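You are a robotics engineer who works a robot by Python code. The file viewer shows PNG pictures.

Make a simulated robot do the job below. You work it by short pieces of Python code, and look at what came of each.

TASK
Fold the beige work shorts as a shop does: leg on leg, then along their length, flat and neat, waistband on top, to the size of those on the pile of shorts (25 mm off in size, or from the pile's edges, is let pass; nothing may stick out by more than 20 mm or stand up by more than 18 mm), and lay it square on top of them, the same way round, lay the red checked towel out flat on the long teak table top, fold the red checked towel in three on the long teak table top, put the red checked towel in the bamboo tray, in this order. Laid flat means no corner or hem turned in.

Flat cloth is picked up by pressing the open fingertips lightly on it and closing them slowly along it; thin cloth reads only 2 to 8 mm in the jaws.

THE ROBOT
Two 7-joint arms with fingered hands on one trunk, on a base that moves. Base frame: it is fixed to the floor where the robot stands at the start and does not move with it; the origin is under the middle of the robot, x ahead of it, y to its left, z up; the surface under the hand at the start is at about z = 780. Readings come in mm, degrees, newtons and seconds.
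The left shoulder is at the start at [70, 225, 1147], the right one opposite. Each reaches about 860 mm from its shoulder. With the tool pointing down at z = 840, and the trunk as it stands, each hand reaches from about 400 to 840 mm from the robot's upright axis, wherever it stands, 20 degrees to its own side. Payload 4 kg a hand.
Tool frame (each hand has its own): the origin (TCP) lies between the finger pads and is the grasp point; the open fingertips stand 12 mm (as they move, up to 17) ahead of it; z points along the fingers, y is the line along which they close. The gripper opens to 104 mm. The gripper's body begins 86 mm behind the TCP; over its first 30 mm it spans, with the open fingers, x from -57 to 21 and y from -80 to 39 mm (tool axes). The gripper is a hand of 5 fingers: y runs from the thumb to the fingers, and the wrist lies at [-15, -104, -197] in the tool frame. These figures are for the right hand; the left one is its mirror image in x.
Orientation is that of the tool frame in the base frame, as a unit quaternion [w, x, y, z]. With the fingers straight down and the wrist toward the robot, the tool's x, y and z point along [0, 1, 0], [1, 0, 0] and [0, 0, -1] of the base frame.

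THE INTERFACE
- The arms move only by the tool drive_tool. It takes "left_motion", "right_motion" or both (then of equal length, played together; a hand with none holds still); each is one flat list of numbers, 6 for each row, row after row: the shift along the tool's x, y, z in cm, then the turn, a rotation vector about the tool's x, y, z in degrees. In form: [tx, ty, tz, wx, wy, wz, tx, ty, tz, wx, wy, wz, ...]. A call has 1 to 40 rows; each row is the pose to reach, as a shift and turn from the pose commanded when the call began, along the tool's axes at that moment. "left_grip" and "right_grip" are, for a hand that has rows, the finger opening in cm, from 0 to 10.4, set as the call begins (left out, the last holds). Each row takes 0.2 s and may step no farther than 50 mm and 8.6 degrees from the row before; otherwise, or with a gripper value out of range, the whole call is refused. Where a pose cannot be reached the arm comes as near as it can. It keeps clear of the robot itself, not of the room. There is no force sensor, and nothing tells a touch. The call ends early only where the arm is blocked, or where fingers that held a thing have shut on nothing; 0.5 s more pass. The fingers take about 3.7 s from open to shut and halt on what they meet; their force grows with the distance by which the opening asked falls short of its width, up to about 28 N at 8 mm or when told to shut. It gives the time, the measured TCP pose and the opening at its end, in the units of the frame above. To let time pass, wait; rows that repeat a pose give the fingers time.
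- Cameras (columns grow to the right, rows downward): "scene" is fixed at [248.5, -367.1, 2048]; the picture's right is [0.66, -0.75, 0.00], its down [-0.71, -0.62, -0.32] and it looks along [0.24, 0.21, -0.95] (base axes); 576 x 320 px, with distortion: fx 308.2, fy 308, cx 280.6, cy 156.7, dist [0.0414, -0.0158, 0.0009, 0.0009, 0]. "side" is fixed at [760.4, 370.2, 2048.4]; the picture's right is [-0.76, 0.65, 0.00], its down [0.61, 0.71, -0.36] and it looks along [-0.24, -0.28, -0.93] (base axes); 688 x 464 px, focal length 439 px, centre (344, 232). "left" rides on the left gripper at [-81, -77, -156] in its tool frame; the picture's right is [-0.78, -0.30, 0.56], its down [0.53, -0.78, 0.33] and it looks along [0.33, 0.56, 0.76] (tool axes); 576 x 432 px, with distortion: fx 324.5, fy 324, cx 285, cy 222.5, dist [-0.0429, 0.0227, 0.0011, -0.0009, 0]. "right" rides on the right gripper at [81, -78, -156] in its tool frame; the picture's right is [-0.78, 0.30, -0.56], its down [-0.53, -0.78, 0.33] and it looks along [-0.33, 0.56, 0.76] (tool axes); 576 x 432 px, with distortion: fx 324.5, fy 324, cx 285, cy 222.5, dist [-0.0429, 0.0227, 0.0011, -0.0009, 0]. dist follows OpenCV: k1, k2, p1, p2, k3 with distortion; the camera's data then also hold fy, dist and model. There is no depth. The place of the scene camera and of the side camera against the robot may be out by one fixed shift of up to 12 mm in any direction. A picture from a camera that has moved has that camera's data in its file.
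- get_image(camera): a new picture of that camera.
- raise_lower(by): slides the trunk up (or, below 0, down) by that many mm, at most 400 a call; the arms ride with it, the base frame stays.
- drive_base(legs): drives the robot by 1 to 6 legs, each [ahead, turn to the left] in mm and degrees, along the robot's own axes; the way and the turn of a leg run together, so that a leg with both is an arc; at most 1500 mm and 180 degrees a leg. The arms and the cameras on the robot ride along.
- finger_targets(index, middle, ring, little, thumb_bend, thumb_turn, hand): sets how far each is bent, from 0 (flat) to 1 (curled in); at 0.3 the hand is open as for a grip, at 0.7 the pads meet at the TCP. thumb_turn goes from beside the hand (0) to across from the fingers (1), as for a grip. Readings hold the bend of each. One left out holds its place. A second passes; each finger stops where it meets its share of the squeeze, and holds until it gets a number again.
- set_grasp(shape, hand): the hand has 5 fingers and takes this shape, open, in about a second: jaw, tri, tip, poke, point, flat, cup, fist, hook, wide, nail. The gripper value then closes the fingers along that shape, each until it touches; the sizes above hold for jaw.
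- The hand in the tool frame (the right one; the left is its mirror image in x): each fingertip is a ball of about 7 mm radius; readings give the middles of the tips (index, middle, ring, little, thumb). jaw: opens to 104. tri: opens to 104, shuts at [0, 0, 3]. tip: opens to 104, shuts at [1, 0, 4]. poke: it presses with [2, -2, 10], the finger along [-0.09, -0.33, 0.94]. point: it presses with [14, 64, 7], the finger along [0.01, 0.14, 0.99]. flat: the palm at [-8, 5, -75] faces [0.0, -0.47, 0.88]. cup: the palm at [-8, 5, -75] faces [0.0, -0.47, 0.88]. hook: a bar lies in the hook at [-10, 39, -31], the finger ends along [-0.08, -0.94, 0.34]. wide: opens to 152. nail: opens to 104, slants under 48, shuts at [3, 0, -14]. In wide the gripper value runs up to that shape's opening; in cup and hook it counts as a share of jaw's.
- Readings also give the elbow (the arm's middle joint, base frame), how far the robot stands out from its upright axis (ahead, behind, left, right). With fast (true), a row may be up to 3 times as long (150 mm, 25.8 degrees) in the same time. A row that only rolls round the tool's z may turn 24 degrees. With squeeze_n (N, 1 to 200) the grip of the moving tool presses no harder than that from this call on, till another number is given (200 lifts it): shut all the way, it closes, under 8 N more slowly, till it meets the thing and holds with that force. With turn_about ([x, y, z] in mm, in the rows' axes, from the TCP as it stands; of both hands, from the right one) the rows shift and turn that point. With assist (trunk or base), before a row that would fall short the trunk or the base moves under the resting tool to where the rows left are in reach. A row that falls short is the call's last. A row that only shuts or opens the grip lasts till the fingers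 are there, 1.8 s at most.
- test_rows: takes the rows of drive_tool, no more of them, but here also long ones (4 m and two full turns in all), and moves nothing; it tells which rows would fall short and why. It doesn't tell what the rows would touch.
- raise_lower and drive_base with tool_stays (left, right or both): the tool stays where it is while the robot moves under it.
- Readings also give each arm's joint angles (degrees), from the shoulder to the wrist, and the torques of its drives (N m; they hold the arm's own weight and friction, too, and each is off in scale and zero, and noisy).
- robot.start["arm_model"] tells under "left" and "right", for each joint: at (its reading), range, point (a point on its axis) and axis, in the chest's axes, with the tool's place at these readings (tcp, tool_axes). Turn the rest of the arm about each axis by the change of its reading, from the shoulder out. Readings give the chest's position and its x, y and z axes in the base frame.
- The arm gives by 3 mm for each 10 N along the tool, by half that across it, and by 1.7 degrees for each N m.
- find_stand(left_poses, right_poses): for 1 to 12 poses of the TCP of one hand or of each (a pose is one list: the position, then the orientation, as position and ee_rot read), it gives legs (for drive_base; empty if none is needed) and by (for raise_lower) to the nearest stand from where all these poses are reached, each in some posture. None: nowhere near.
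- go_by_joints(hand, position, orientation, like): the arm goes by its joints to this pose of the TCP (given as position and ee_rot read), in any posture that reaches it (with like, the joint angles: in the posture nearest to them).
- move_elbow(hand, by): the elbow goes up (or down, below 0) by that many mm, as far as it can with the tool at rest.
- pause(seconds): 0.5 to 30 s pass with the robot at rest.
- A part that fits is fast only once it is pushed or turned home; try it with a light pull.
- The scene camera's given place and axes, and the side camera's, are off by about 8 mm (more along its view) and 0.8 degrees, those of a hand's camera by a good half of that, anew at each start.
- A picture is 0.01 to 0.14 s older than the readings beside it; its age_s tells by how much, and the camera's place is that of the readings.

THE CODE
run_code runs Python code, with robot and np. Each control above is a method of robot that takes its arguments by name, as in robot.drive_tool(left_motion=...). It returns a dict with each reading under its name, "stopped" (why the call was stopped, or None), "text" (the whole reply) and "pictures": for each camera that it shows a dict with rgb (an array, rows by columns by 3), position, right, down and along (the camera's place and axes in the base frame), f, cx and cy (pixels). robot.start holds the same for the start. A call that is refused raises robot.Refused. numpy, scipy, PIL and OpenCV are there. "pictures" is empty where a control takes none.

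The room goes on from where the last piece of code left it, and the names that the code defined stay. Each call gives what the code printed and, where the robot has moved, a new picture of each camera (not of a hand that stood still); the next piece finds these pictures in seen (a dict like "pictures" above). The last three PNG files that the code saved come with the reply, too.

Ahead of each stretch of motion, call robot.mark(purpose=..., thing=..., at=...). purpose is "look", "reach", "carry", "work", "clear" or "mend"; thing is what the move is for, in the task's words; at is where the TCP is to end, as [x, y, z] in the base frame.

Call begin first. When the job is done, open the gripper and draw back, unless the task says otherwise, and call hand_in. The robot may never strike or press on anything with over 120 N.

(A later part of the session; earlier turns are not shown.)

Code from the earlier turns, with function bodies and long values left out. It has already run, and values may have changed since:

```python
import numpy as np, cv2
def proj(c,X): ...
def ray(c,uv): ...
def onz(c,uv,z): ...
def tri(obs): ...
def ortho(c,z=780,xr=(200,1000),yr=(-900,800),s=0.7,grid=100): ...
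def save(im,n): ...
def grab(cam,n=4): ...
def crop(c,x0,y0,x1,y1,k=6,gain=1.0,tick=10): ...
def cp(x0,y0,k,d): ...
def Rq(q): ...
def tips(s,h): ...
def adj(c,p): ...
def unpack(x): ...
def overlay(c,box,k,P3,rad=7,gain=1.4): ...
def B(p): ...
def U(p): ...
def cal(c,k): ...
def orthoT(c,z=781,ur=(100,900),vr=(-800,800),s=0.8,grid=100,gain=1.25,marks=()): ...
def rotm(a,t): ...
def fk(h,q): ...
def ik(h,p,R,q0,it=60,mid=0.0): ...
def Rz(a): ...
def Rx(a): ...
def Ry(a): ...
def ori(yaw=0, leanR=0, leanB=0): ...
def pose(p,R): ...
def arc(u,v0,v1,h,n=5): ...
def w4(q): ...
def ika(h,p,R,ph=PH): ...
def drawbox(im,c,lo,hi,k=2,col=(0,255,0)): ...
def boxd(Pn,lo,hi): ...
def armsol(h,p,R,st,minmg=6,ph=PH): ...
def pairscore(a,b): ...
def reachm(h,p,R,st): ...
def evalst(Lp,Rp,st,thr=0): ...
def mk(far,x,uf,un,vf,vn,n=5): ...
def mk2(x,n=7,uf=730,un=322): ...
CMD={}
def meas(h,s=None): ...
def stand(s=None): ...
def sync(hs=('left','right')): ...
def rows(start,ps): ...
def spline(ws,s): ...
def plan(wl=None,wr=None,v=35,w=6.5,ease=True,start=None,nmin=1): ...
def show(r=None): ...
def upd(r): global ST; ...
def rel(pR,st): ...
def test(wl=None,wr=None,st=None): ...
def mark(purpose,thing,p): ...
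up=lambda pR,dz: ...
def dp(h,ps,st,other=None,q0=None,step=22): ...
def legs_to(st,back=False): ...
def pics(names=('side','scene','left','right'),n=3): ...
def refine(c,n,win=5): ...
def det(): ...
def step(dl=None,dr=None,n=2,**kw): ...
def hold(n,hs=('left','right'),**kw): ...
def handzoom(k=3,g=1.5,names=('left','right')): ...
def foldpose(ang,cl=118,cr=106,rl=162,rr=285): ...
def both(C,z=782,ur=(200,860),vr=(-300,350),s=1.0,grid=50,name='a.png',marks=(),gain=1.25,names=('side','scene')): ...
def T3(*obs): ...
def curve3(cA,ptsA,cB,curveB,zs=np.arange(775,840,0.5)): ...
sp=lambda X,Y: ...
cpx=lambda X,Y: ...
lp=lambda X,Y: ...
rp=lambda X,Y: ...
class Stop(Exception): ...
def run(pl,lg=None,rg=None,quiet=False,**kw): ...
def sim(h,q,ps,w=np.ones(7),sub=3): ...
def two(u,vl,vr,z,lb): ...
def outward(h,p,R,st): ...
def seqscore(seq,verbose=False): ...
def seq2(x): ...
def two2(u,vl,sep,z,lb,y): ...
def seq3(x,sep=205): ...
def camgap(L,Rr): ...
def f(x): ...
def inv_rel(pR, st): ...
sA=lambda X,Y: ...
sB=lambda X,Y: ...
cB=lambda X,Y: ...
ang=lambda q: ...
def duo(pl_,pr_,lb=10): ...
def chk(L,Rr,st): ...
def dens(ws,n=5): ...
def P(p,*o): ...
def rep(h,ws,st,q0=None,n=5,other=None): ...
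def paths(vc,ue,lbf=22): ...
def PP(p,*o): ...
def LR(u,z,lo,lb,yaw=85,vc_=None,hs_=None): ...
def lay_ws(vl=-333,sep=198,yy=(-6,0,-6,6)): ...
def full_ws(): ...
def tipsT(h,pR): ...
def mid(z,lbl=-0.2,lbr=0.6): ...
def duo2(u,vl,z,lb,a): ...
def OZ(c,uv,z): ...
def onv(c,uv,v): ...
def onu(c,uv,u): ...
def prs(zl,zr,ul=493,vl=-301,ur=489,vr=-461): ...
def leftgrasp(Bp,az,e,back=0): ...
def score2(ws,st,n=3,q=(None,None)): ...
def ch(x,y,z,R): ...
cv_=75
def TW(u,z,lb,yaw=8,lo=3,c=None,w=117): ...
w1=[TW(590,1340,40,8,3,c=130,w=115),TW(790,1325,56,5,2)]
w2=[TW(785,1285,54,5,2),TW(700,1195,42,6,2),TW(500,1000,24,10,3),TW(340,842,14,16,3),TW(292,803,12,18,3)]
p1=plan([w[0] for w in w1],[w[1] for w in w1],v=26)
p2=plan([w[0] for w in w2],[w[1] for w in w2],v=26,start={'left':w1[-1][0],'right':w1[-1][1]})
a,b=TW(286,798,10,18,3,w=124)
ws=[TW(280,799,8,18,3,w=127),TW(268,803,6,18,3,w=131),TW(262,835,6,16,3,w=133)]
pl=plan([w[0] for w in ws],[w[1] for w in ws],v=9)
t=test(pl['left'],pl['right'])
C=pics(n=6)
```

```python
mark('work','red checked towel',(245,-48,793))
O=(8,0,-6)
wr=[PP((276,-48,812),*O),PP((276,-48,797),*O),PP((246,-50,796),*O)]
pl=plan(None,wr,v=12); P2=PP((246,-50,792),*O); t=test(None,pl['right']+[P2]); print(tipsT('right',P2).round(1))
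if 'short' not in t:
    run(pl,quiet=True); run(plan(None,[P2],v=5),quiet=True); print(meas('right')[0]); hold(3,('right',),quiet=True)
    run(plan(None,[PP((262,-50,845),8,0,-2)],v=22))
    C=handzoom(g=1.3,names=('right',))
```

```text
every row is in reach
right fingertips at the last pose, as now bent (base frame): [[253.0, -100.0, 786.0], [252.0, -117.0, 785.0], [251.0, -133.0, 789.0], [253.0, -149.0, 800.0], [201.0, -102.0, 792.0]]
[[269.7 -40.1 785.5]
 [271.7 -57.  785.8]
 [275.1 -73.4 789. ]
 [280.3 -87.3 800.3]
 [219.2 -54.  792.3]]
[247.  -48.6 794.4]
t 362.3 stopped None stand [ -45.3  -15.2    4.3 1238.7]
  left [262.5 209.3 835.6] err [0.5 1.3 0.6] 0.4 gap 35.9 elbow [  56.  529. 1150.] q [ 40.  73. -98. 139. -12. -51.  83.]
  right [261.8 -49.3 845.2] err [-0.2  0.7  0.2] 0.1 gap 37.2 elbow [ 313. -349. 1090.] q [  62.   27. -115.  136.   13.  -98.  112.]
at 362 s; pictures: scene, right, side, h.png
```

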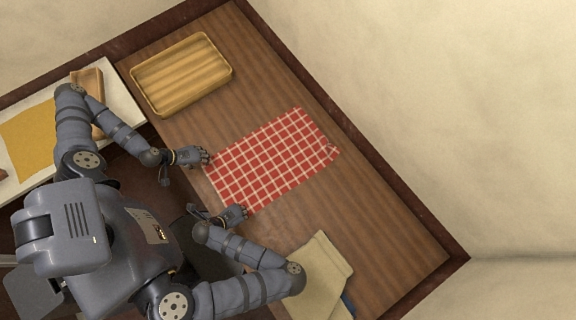

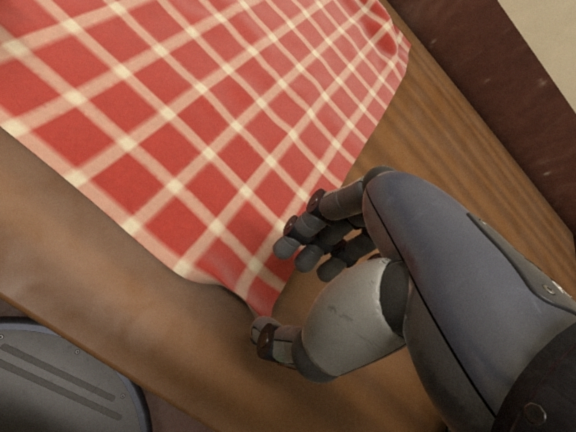

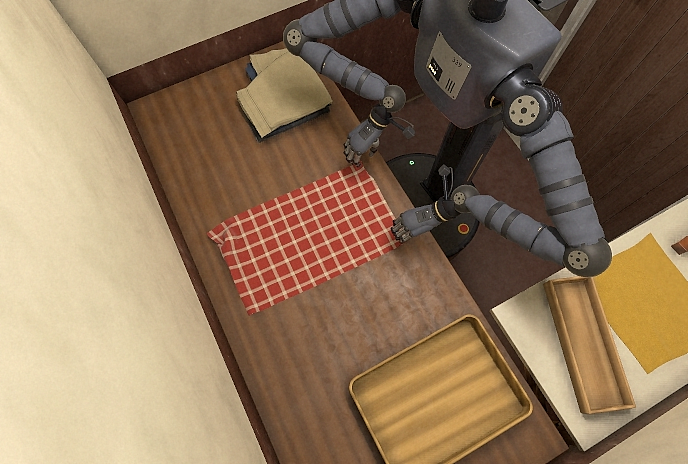

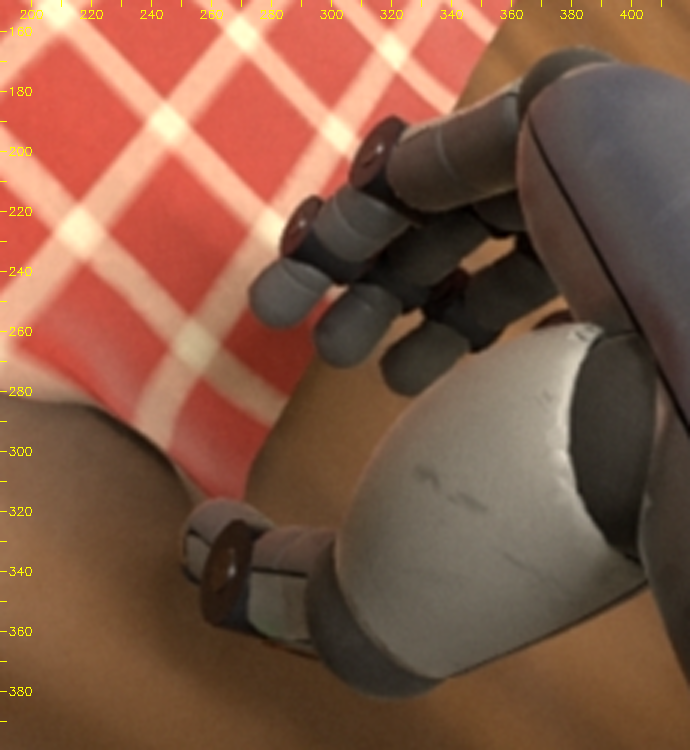

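```python
C=pics(n=5)
save(np.hstack([orthoT(C[k],z=781,ur=(220,370),vr=(-110,60),s=3.5,grid=25) for k in ('right','side','left')]),'b.png')
both(C,z=782,ur=(220,870),vr=(-170,330),s=1.4,name='a.png')
```

```text
at 362 s; pictures: b.png, a.png
```

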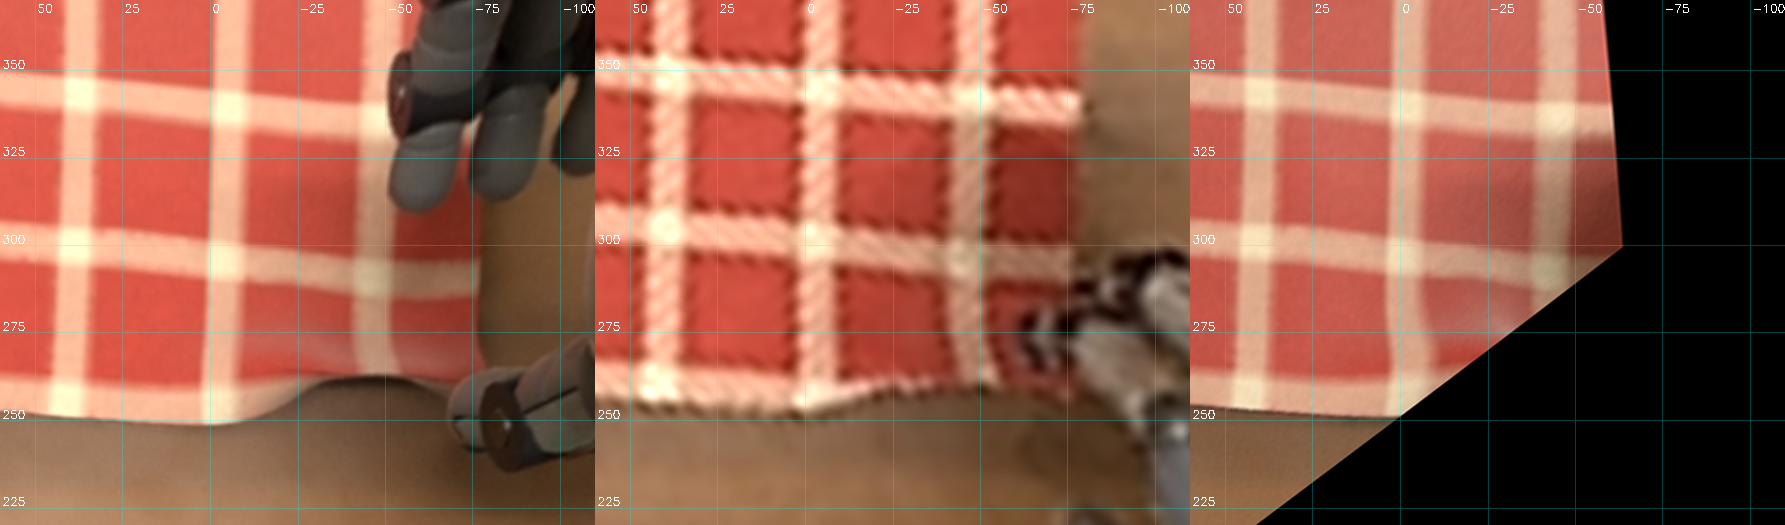

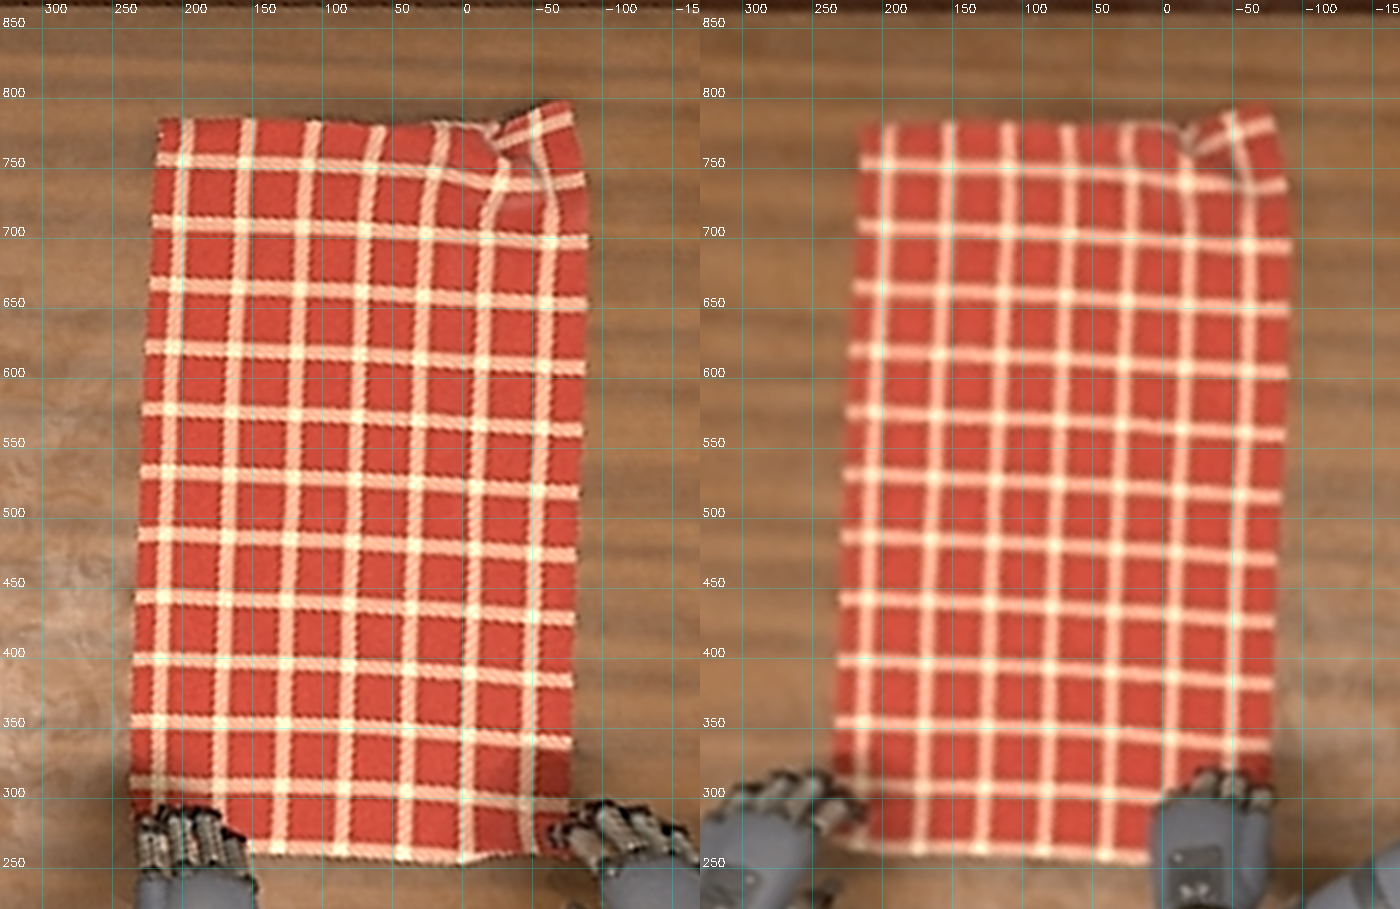

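```python
O=(0,1,1)
G=PP((322,-47,789.5),*O)
pl=plan(None,[PP((305,-48,825),3,1,0),PP((322,-47,799),*O)],v=20); t=test(None,pl['right']+[G])
if 'short' not in t:
    mark('mend','red checked towel',G[0])
    run(pl,rg=50,quiet=True); print(tipsT('right',meas('right')).round(1))
    run(plan(None,[G],v=7),quiet=True); print(meas('right')[0])
    hold(1,('right',),rg=0); det()
    run(plan(None,[PP((312,-47,832),0,1,-22)],v=14,w=6))
    C=handzoom(g=1.3,names=('right',))
```

```text
every row is in reach
right fingertips at the last pose, as now bent (base frame): [[329.0, -118.0, 786.0], [325.0, -135.0, 786.0], [322.0, -151.0, 789.0], [320.0, -166.0, 801.0], [277.0, -112.0, 786.0]]
[[353.5 -40.9 795.3]
 [353.6 -57.2 794.8]
 [353.6 -72.8 798.9]
 [355.2 -90.1 810.4]
 [290.6 -46.9 794.8]]
[322.3 -45.8 792.3]
t 367.5 stopped None stand [ -45.8  -15.3    4.3 1238.8]
  left [262.2 209.2 835.8] err [0.2 1.2 0.8] 0.4 gap 35.9 elbow [  56.  529. 1150.] q [ 40.  73. -98. 139. -12. -51.  83.]
  right [322.4 -45.6 791.2] err [0.4 1.4 1.7] 0.3 gap 0.0 elbow [ 304. -350. 1074.] q [  58.   27. -114.  121.    9.  -90.  115.]
   left [[-6.2, 24.4, 3.4], [11.1, 25.8, 3.6], [27.0, 25.0, 0.2], [0.1, -26.5, 3.0]] [5.29, 5.57, 5.57, 5.4, -0.72, 0.12, 0.04]
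   right [[6.1, -2.1, 2.9], [-10.5, -1.7, 1.8], [-26.4, -0.6, 1.3], [-1.9, -11.0, 1.3]] [8.06, 0.66, 3.75, 4.07, -0.34, -0.32, 0.0]
t 369.1 stopped None stand [ -45.3  -15.3    4.3 1239.7]
  left [262.5 209.2 835.6] err [0.5 1.2 0.6] 0.4 gap 35.9 elbow [  56.  529. 1150.] q [ 40.  73. -98. 138. -13. -51.  84.]
  right [311.8 -46.1 832.3] err [-0.2  0.9  0.3] 0.3 gap 0.0 elbow [ 318. -368. 1119.] q [  67.   31. -103.  120.   44.  -81.  101.]
at 369 s; pictures: scene, right, side, h.png
```

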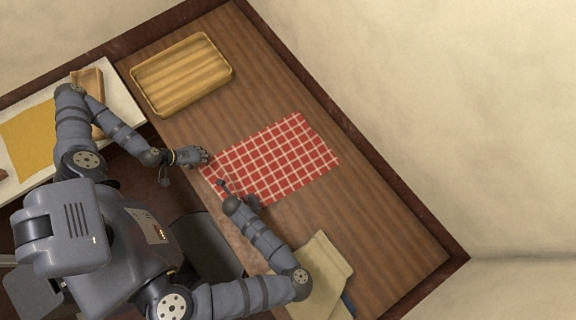

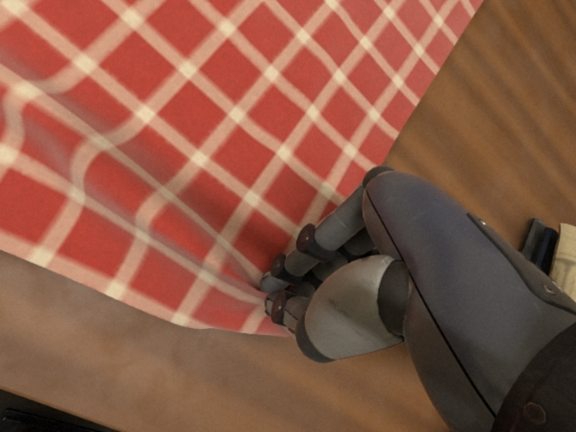

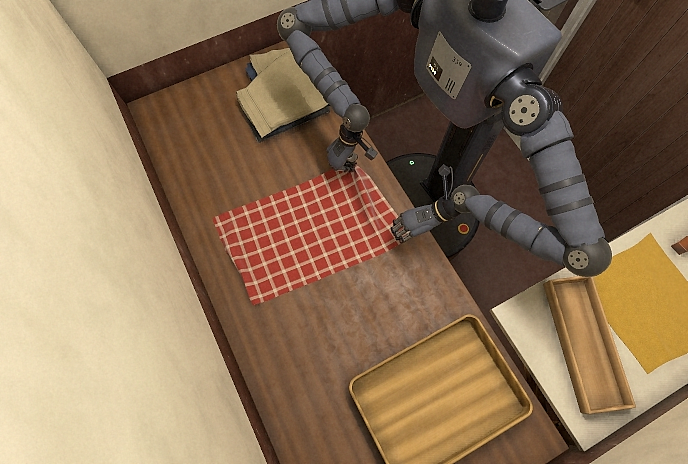

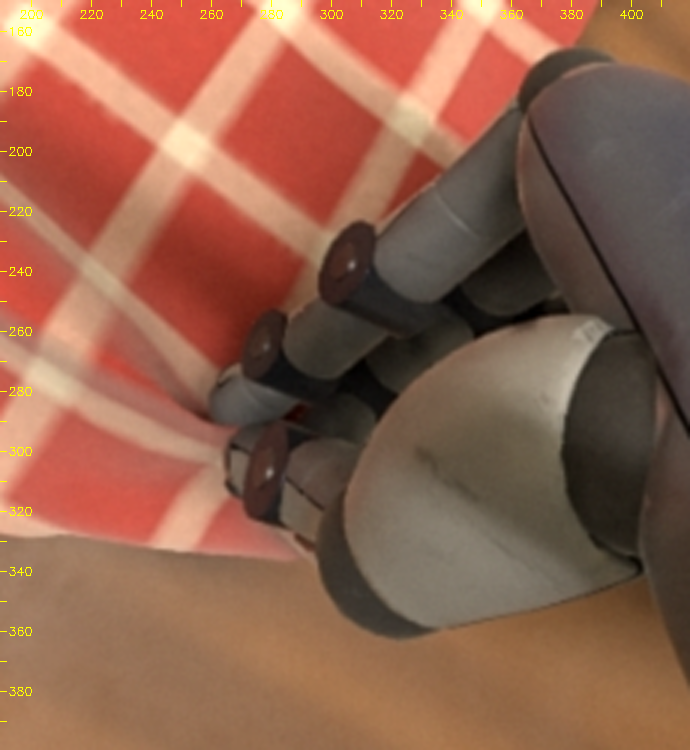

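```python
C=pics(n=5)
both(C,z=782,ur=(200,850),vr=(-190,310),s=1.4,name='a.png')
save(np.hstack([crop(C['left'],300,0,576,200,4,1.4),crop(C['side'],320,140,400,240,8,1.3)]),'b.png')
```

```text
at 369 s; pictures: a.png, b.png
```

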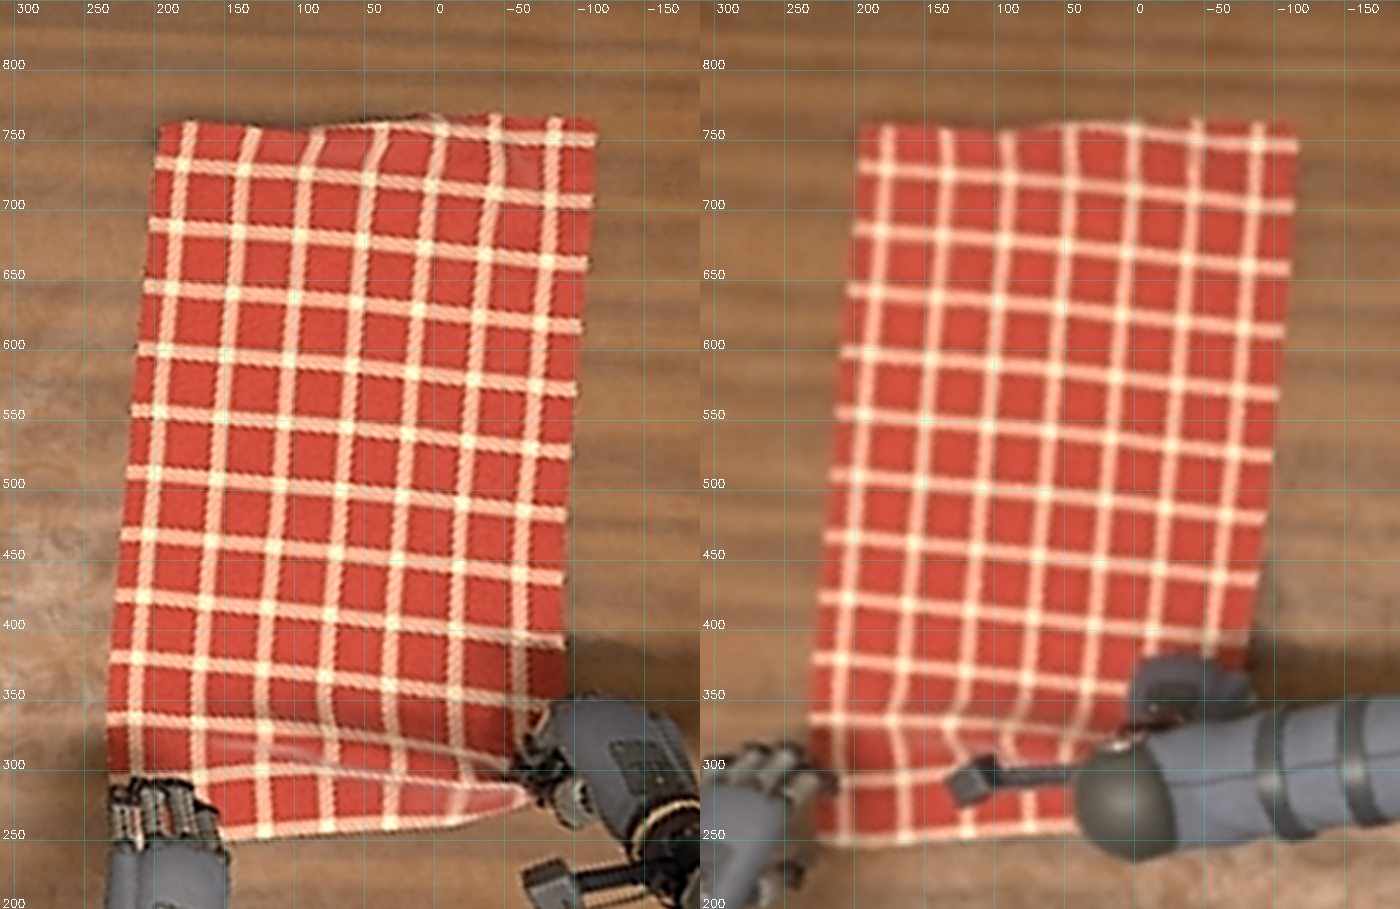

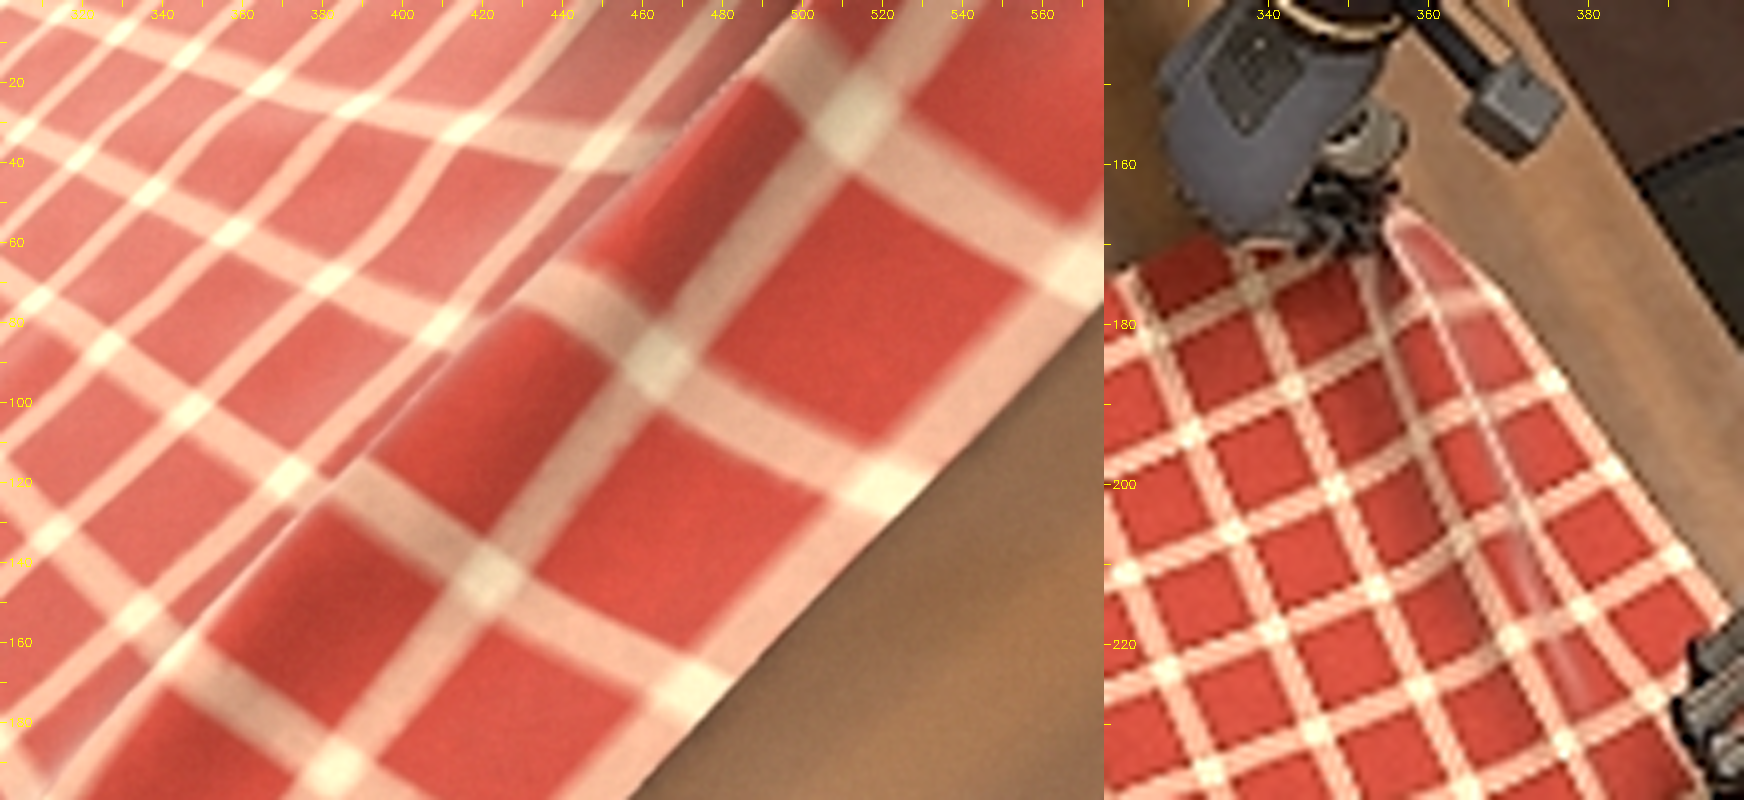

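```python
OL_=(-55,0,-3)
a0=PP((276,208,790.2),*OL_); a1=PP((200,206,790.2),*OL_); b1=PP((262,-47,830),0,1,-24)
print(tipsT('left',a0).round(0))
p0=plan([PP((272,208,815),-42,-2,0),PP((276,208,798),*OL_)],v=18)
t=test(p0['left']+[a0,a1],[CMD['right']]*(len(p0['left'])+1)+[b1])
if 'short' not in t:
    mark('mend','red checked towel',a1[0])
    run(p0,lg=16,quiet=True); run(plan([a0],v=7),quiet=True); print(meas('left')[0])
    run(plan([a1],[b1],v=16))
    C=pics(n=4); both(C,z=782,ur=(150,800),vr=(-190,310),s=1.4,name='a.png')
```

```text
[[285. 184. 786.]
 [300. 193. 785.]
 [312. 203. 788.]
 [328. 209. 799.]
 [261. 230. 788.]]
every row is in reach
left fingertips at the last pose, as now bent (base frame): [[246.0, 130.0, 786.0], [262.0, 136.0, 785.0], [277.0, 141.0, 788.0], [293.0, 145.0, 800.0], [233.0, 179.0, 788.0]]
right fingertips at the last pose, as now bent (base frame): [[245.0, -99.0, 827.0], [240.0, -116.0, 827.0], [238.0, -131.0, 828.0], [241.0, -149.0, 839.0], [236.0, -104.0, 833.0]]
[277.4 208.5 792.8]
t 373.9 stopped None stand [ -45.4  -15.4    4.3 1239.4]
  left [201.7 206.4 792.9] err [1.7 0.4 2.7] 0.3 gap 16.4 elbow [  68.  533. 1175.] q [  57.   75. -117.  130.   20.  -23.   31.]
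  right [262.  -46.3 829.9] err [-0.   0.7 -0.1] 0.3 gap 0.0 elbow [ 314. -364. 1105.] q [  64.   30. -105.  126.   42.  -85.  108.]
at 374 s; pictures: scene, right, left, side, a.png
```

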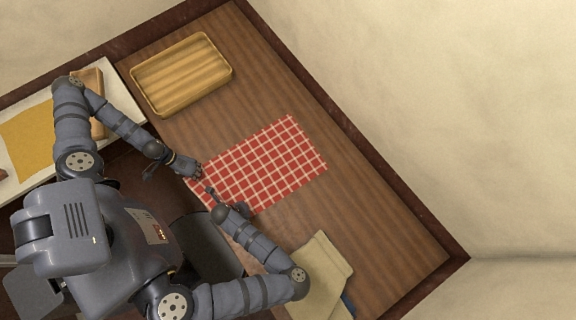

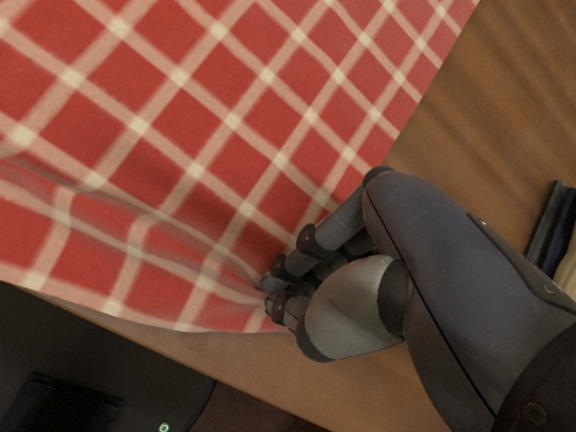

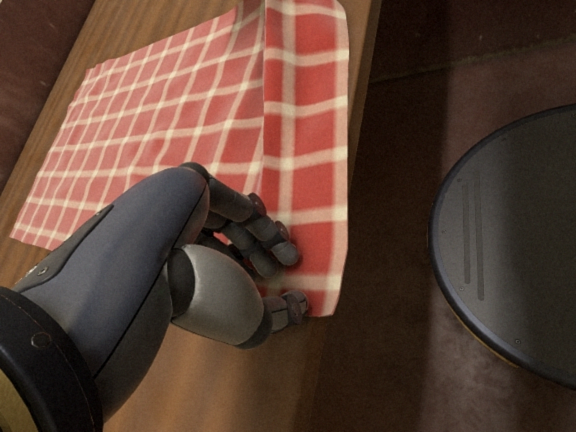

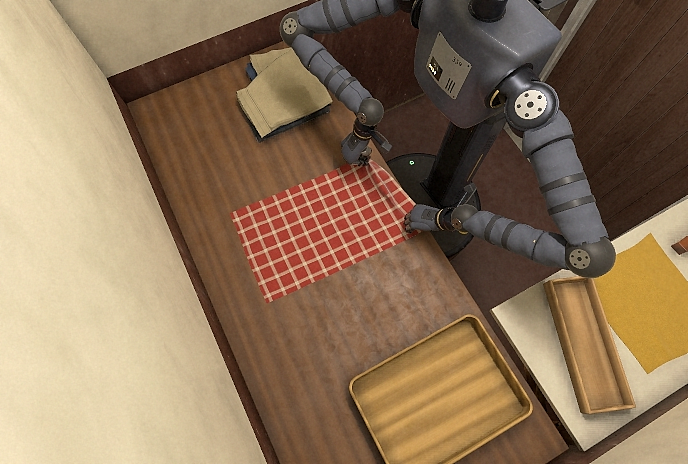

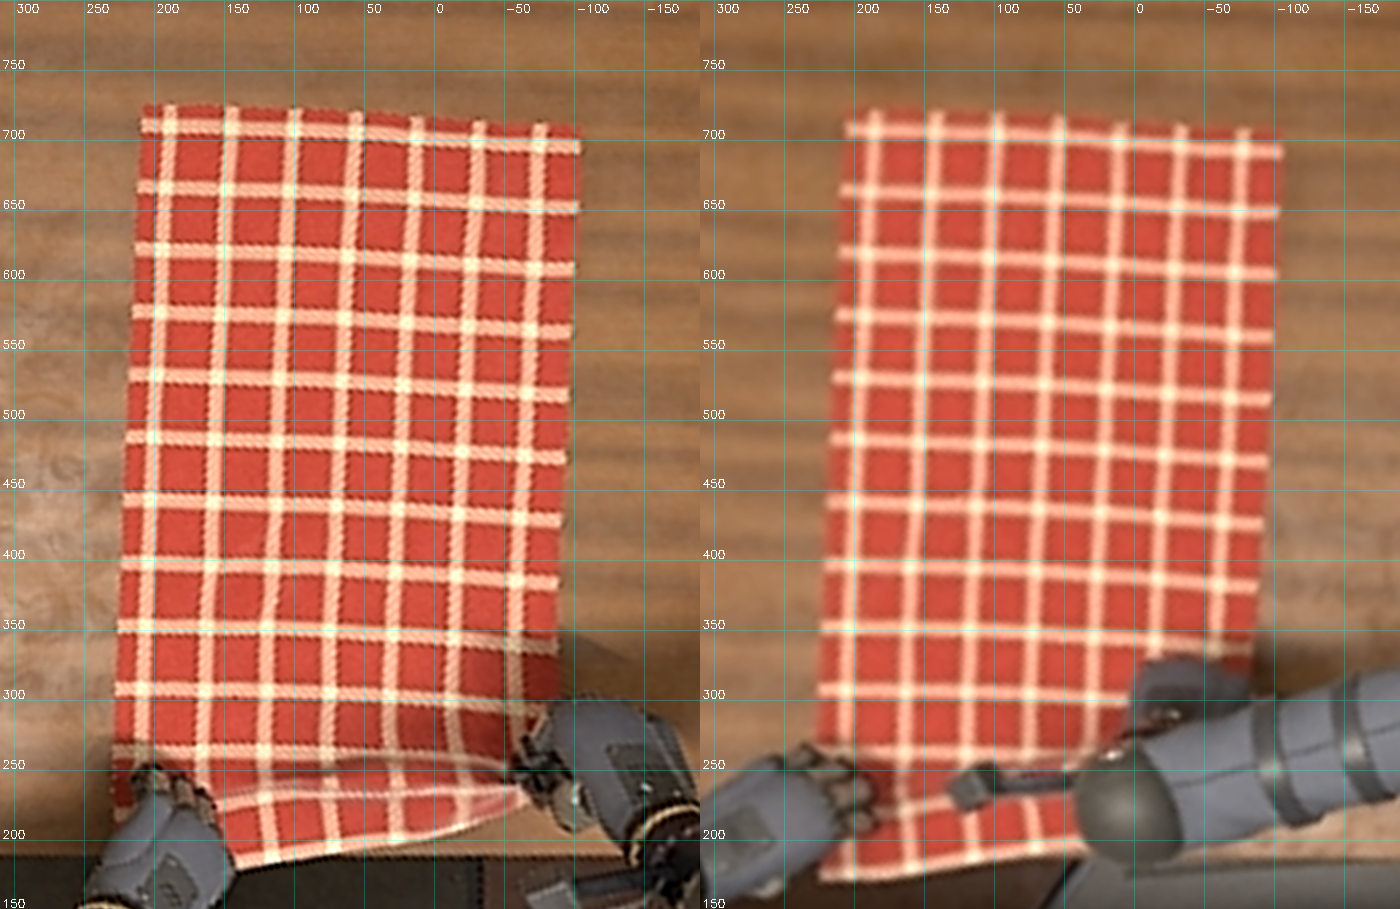

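```python
mark('mend','red checked towel',(237,-47,791))
b0=PP((263,-47,790.6),0,1,1.5)
p0=plan(None,[PP((263,-47,803),0,1,-4),b0],v=12,w=7); b1=PP((236,-47,790.6),0,1,1.5)
t=test(None,p0['right']+[b1])
if 'short' not in t:
    run(p0,quiet=True); print(meas('right')[0])
    run({'right':[(b0[0]+(b1[0]-b0[0])*min(1,(i+1)/9),b0[1]) for i in range(10)]},rg=54,quiet=True); det()
    run(plan([PP((204,206,815),*OL_),PP((270,208,885),-30,0,0)],[PP((238,-47,815),0,1,0),PP((285,-47,880),0,1,0)]))
    C=pics(n=4); both(C,z=782,ur=(120,780),vr=(-190,310),s=1.4,name='a.png')
```

```text
every row is in reach
right fingertips at the last pose, as now bent (base frame): [[221.0, -93.0, 788.0], [216.0, -110.0, 787.0], [213.0, -125.0, 789.0], [211.0, -142.0, 802.0], [210.0, -98.0, 789.0]]
[262.8 -46.  792.6]
   left [[-6.0, 15.2, 4.2], [11.6, 14.8, 3.3], [26.8, 15.5, -0.1], [-0.1, -16.4, 3.5]] [4.39, 3.72, 5.09, 3.76, -0.03, 0.09, 0.02]
   right [[6.0, 28.3, 4.6], [-11.2, 32.4, 4.1], [-26.6, 25.7, -0.3], [-0.2, -22.8, 1.3]] [6.46, -0.15, 2.97, 5.55, -0.02, -0.17, -0.07]
t 380.4 stopped None stand [ -45.4  -15.4    4.3 1239.4]
  left [270.  208.6 884.9] err [ 0.   0.6 -0.1] 0.3 gap 16.0 elbow [  63.  537. 1191.] q [  62.   77. -103.  142.   21.  -45.   55.]
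  right [285.  -46.3 879.8] err [-0.   0.7 -0.2] 0.3 gap 52.5 elbow [ 321. -341. 1099.] q [  64.   26. -109.  137.   18. -105.  116.]
at 380 s; pictures: scene, right, left, side, a.png
```

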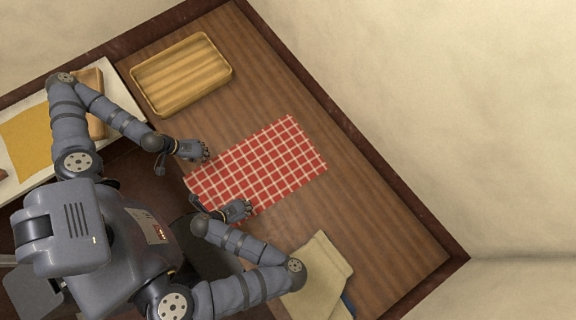

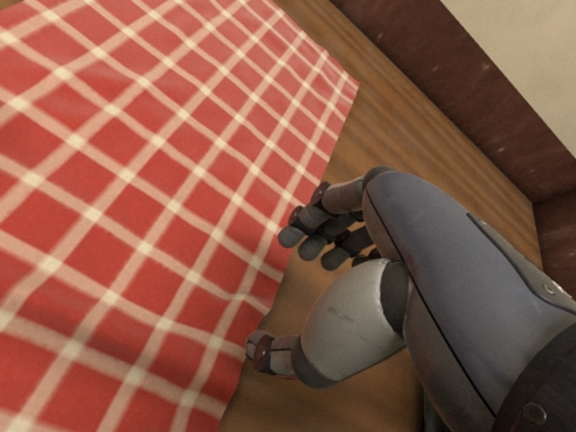

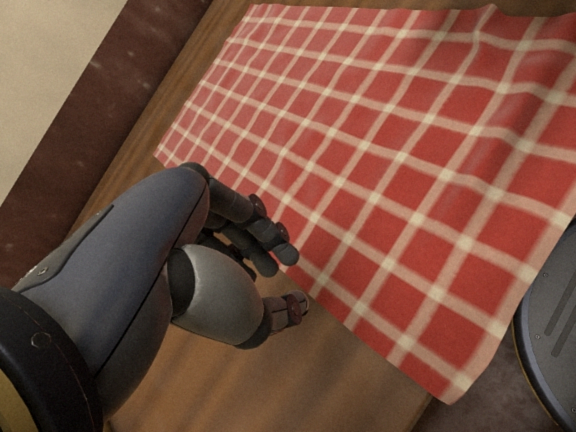

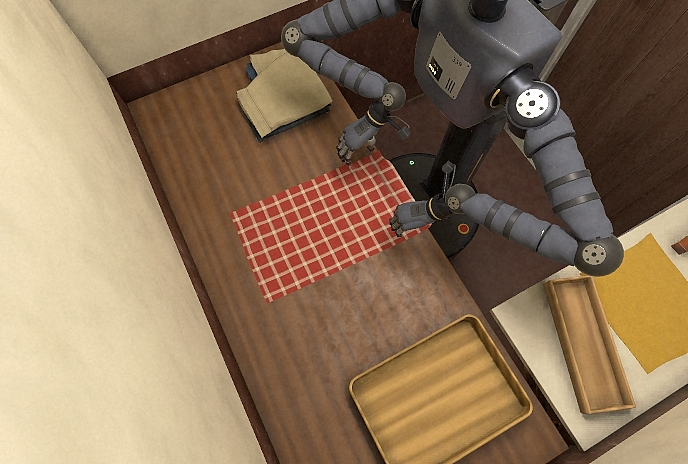

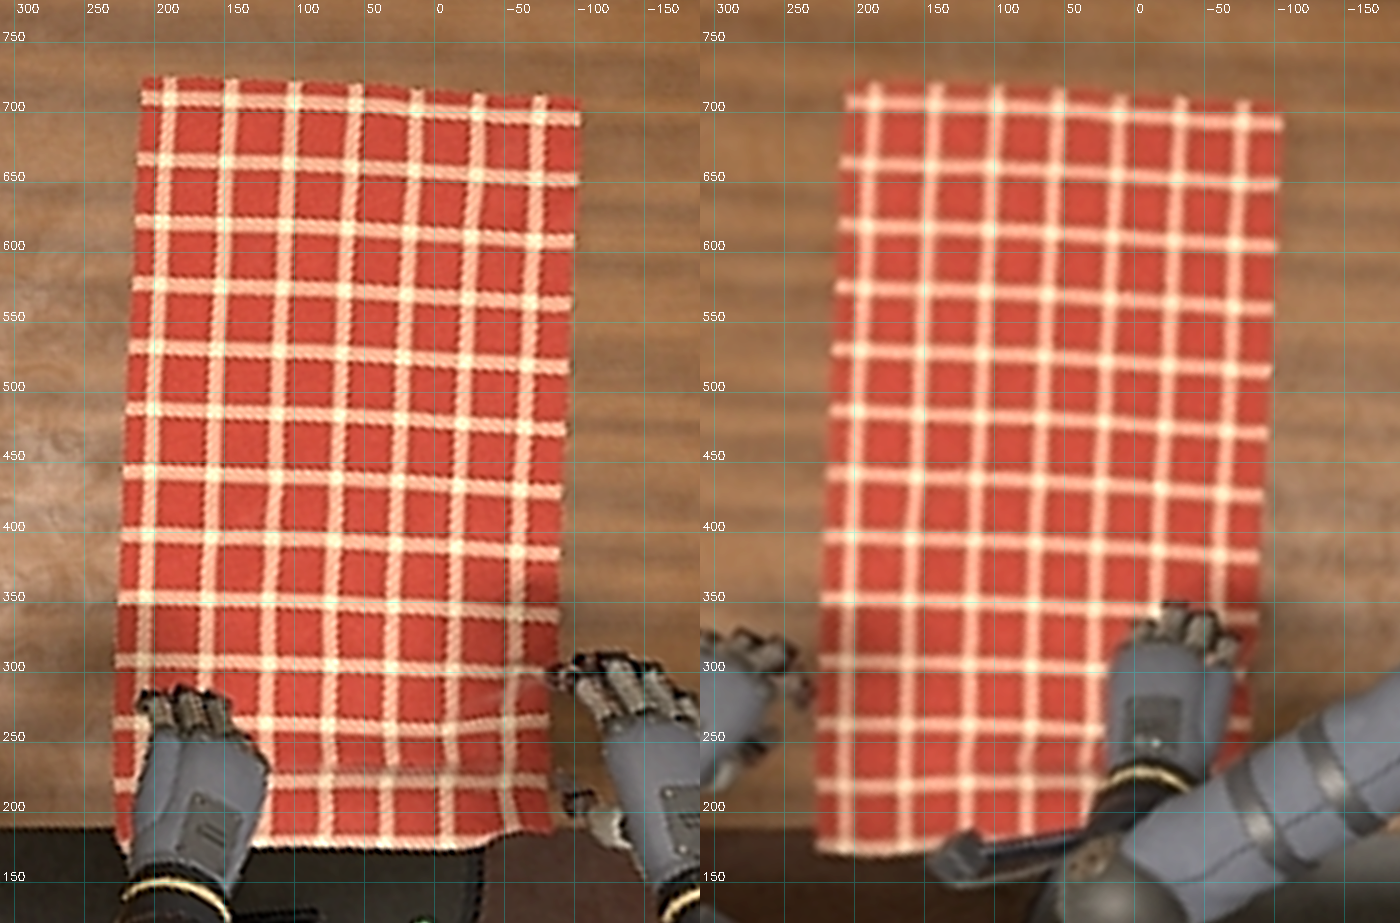

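```python
n_=stand(); SE=np.array([n_[0]+60*np.cos(np.radians(n_[2])),n_[1]+60*np.sin(np.radians(n_[2])),n_[2],1085.])
def FH(ul,ur,z,lb=0.5,vl=180,vr=-72,yaw=-2.7): return PP((ul,vl,z),yaw,-1,lb),PP((ur,vr,z),yaw,1,lb)
print(score2([FH(686,672,830),FH(686,672,790),FH(765,755,790),FH(790,778,790),FH(620,610,950,12),FH(450,438,800,12)],SE))
a,b=FH(684,670,842,2); a=rel(a,SE); b=rel(b,SE); print(a[0],b[0])
pl=plan([PP((420,195,965),-15,0,2),a],[PP((420,-60,965),0,1,2),b]); t=test(pl['left'],pl['right'])
if 'short' not in t:
    mark('mend','red checked towel',(684,180,842))
    run(pl,lg=36,rg=36,quiet=True)
    upd(robot.drive_base(legs=[[60,0]])); sync(); upd(robot.raise_lower(by=float(SE[3]-stand()[3]))); sync(); show()
    C=pics(n=3); save(np.hstack([orthoT(C[k],z=781,ur=(600,780),vr=(-150,260),s=2,grid=50) for k in ('left','right')]),'b.png')
```

```text
(12, 18, 7)
[624.2 175.5 996.4] [610.2 -76.5 996.4]
every row is in reach
left fingertips at the last pose, as now bent (base frame): [[661.0, 18.0, 993.0], [666.0, 35.0, 993.0], [671.0, 50.0, 997.0], [677.0, 65.0, 1009.0], [633.0, 33.0, 993.0]]
right fingertips at the last pose, as now bent (base frame): [[611.0, -217.0, 994.0], [606.0, -233.0, 993.0], [602.0, -249.0, 997.0], [600.0, -265.0, 1010.0], [543.0, -204.0, 992.0]]
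t 387.4 stopped None stand [  13.9  -11.1    4.3 1084.8]
  left [683.8 181.4 841.9] err [0. 0. 0.] 0.0 gap 34.6 elbow [ 338.  406. 1056.] q [ 84.  34. -90.  82.  57. -58.  51.]
  right [669.9 -71.4 842.1] err [0. 0. 0.] 0.0 gap 35.7 elbow [ 405. -355. 1051.] q [ 84.  30. -89.  90.  48. -73.  74.]
at 387 s; pictures: scene, right, left, side, b.png
```

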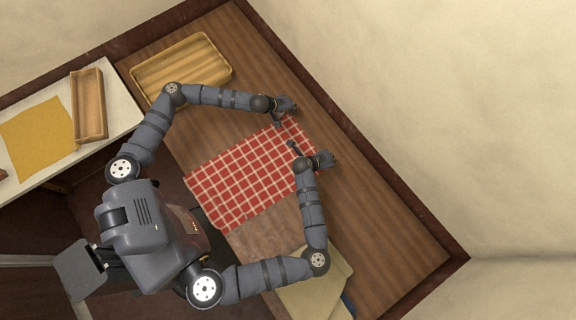

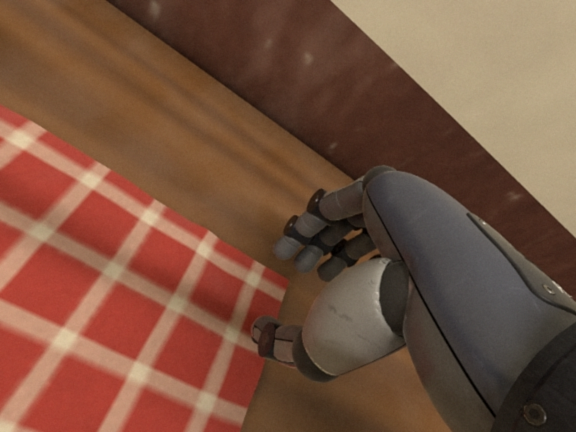

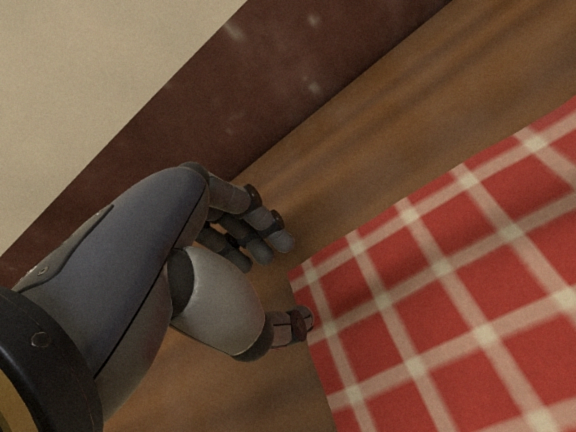

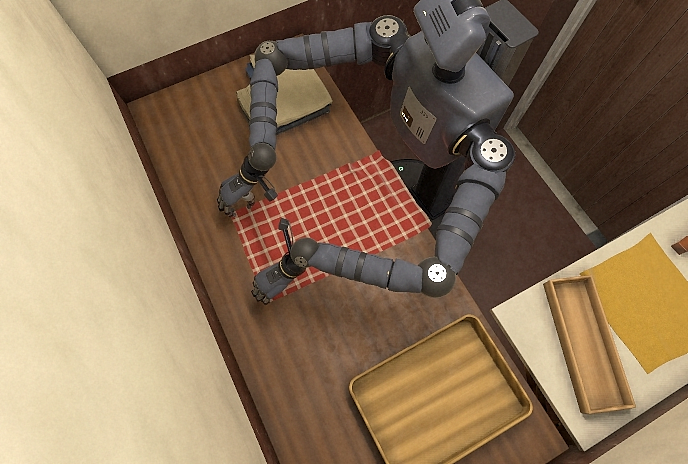

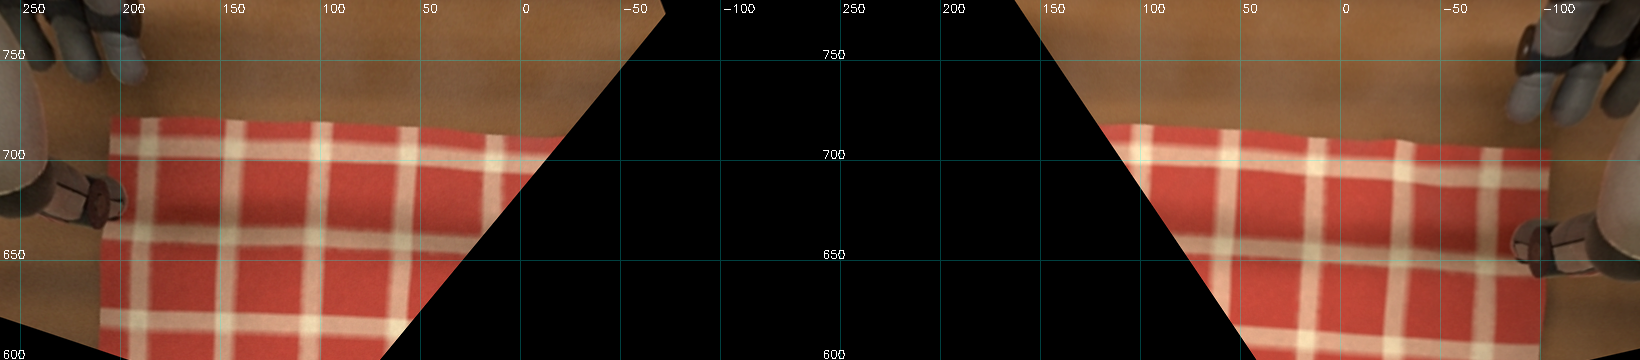

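```python
mark('work','red checked towel',(752,175,791))
w0=FH(684,669,799,0.8,178,-74); w1=FH(684,669,790.3,0.8,178,-74); w2=FH(753,743,790.3,0.8,175,-77); w3=FH(753,743,830,1,175,-77)
t=test([w0[0],w1[0],w2[0],w3[0]],[w0[1],w1[1],w2[1],w3[1]])
if 'short' not in t:
    run(plan([w0[0]],[w0[1]],v=20),quiet=True); run(plan([w1[0]],[w1[1]],v=7),quiet=True); print(meas('left')[0],meas('right')[0])
    run(plan([w2[0]],[w2[1]],v=14),quiet=True); print(meas('left')[0],meas('right')[0])
    mark('clear','red checked towel',w3[0][0]); run(plan([w3[0]],[w3[1]],v=18))
    C=pics(n=4); both(C,z=782,ur=(170,830),vr=(-190,310),s=1.4,name='a.png')
```

```text
every row is in reach
left fingertips at the last pose, as now bent (base frame): [[795.0, -16.0, 826.0], [800.0, 1.0, 825.0], [805.0, 16.0, 829.0], [810.0, 30.0, 841.0], [748.0, 4.0, 826.0]]
right fingertips at the last pose, as now bent (base frame): [[732.0, -247.0, 825.0], [727.0, -263.0, 825.0], [723.0, -279.0, 829.0], [720.0, -295.0, 840.0], [681.0, -238.0, 825.0]]
[684.  177.4 792.8] [669.7 -74.  792.6]
[751.5 174.7 792.8] [742.2 -76.7 792.8]
t 392.7 stopped None stand [  14.1  -11.1    4.3 1084.9]
  left [752.9 175.1 829.2] err [-0.1  0.1 -0.8] 0.4 gap 35.9 elbow [ 373.  341. 1047.] q [ 83.  21. -88.  56.  64. -54.  37.]
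  right [743.6 -77.4 828.5] err [ 0.6 -0.4 -1.5] 0.2 gap 35.3 elbow [ 418. -312. 1043.] q [ 82.  22. -88.  67.  52. -64.  60.]
at 393 s; pictures: scene, right, left, side, a.png
```

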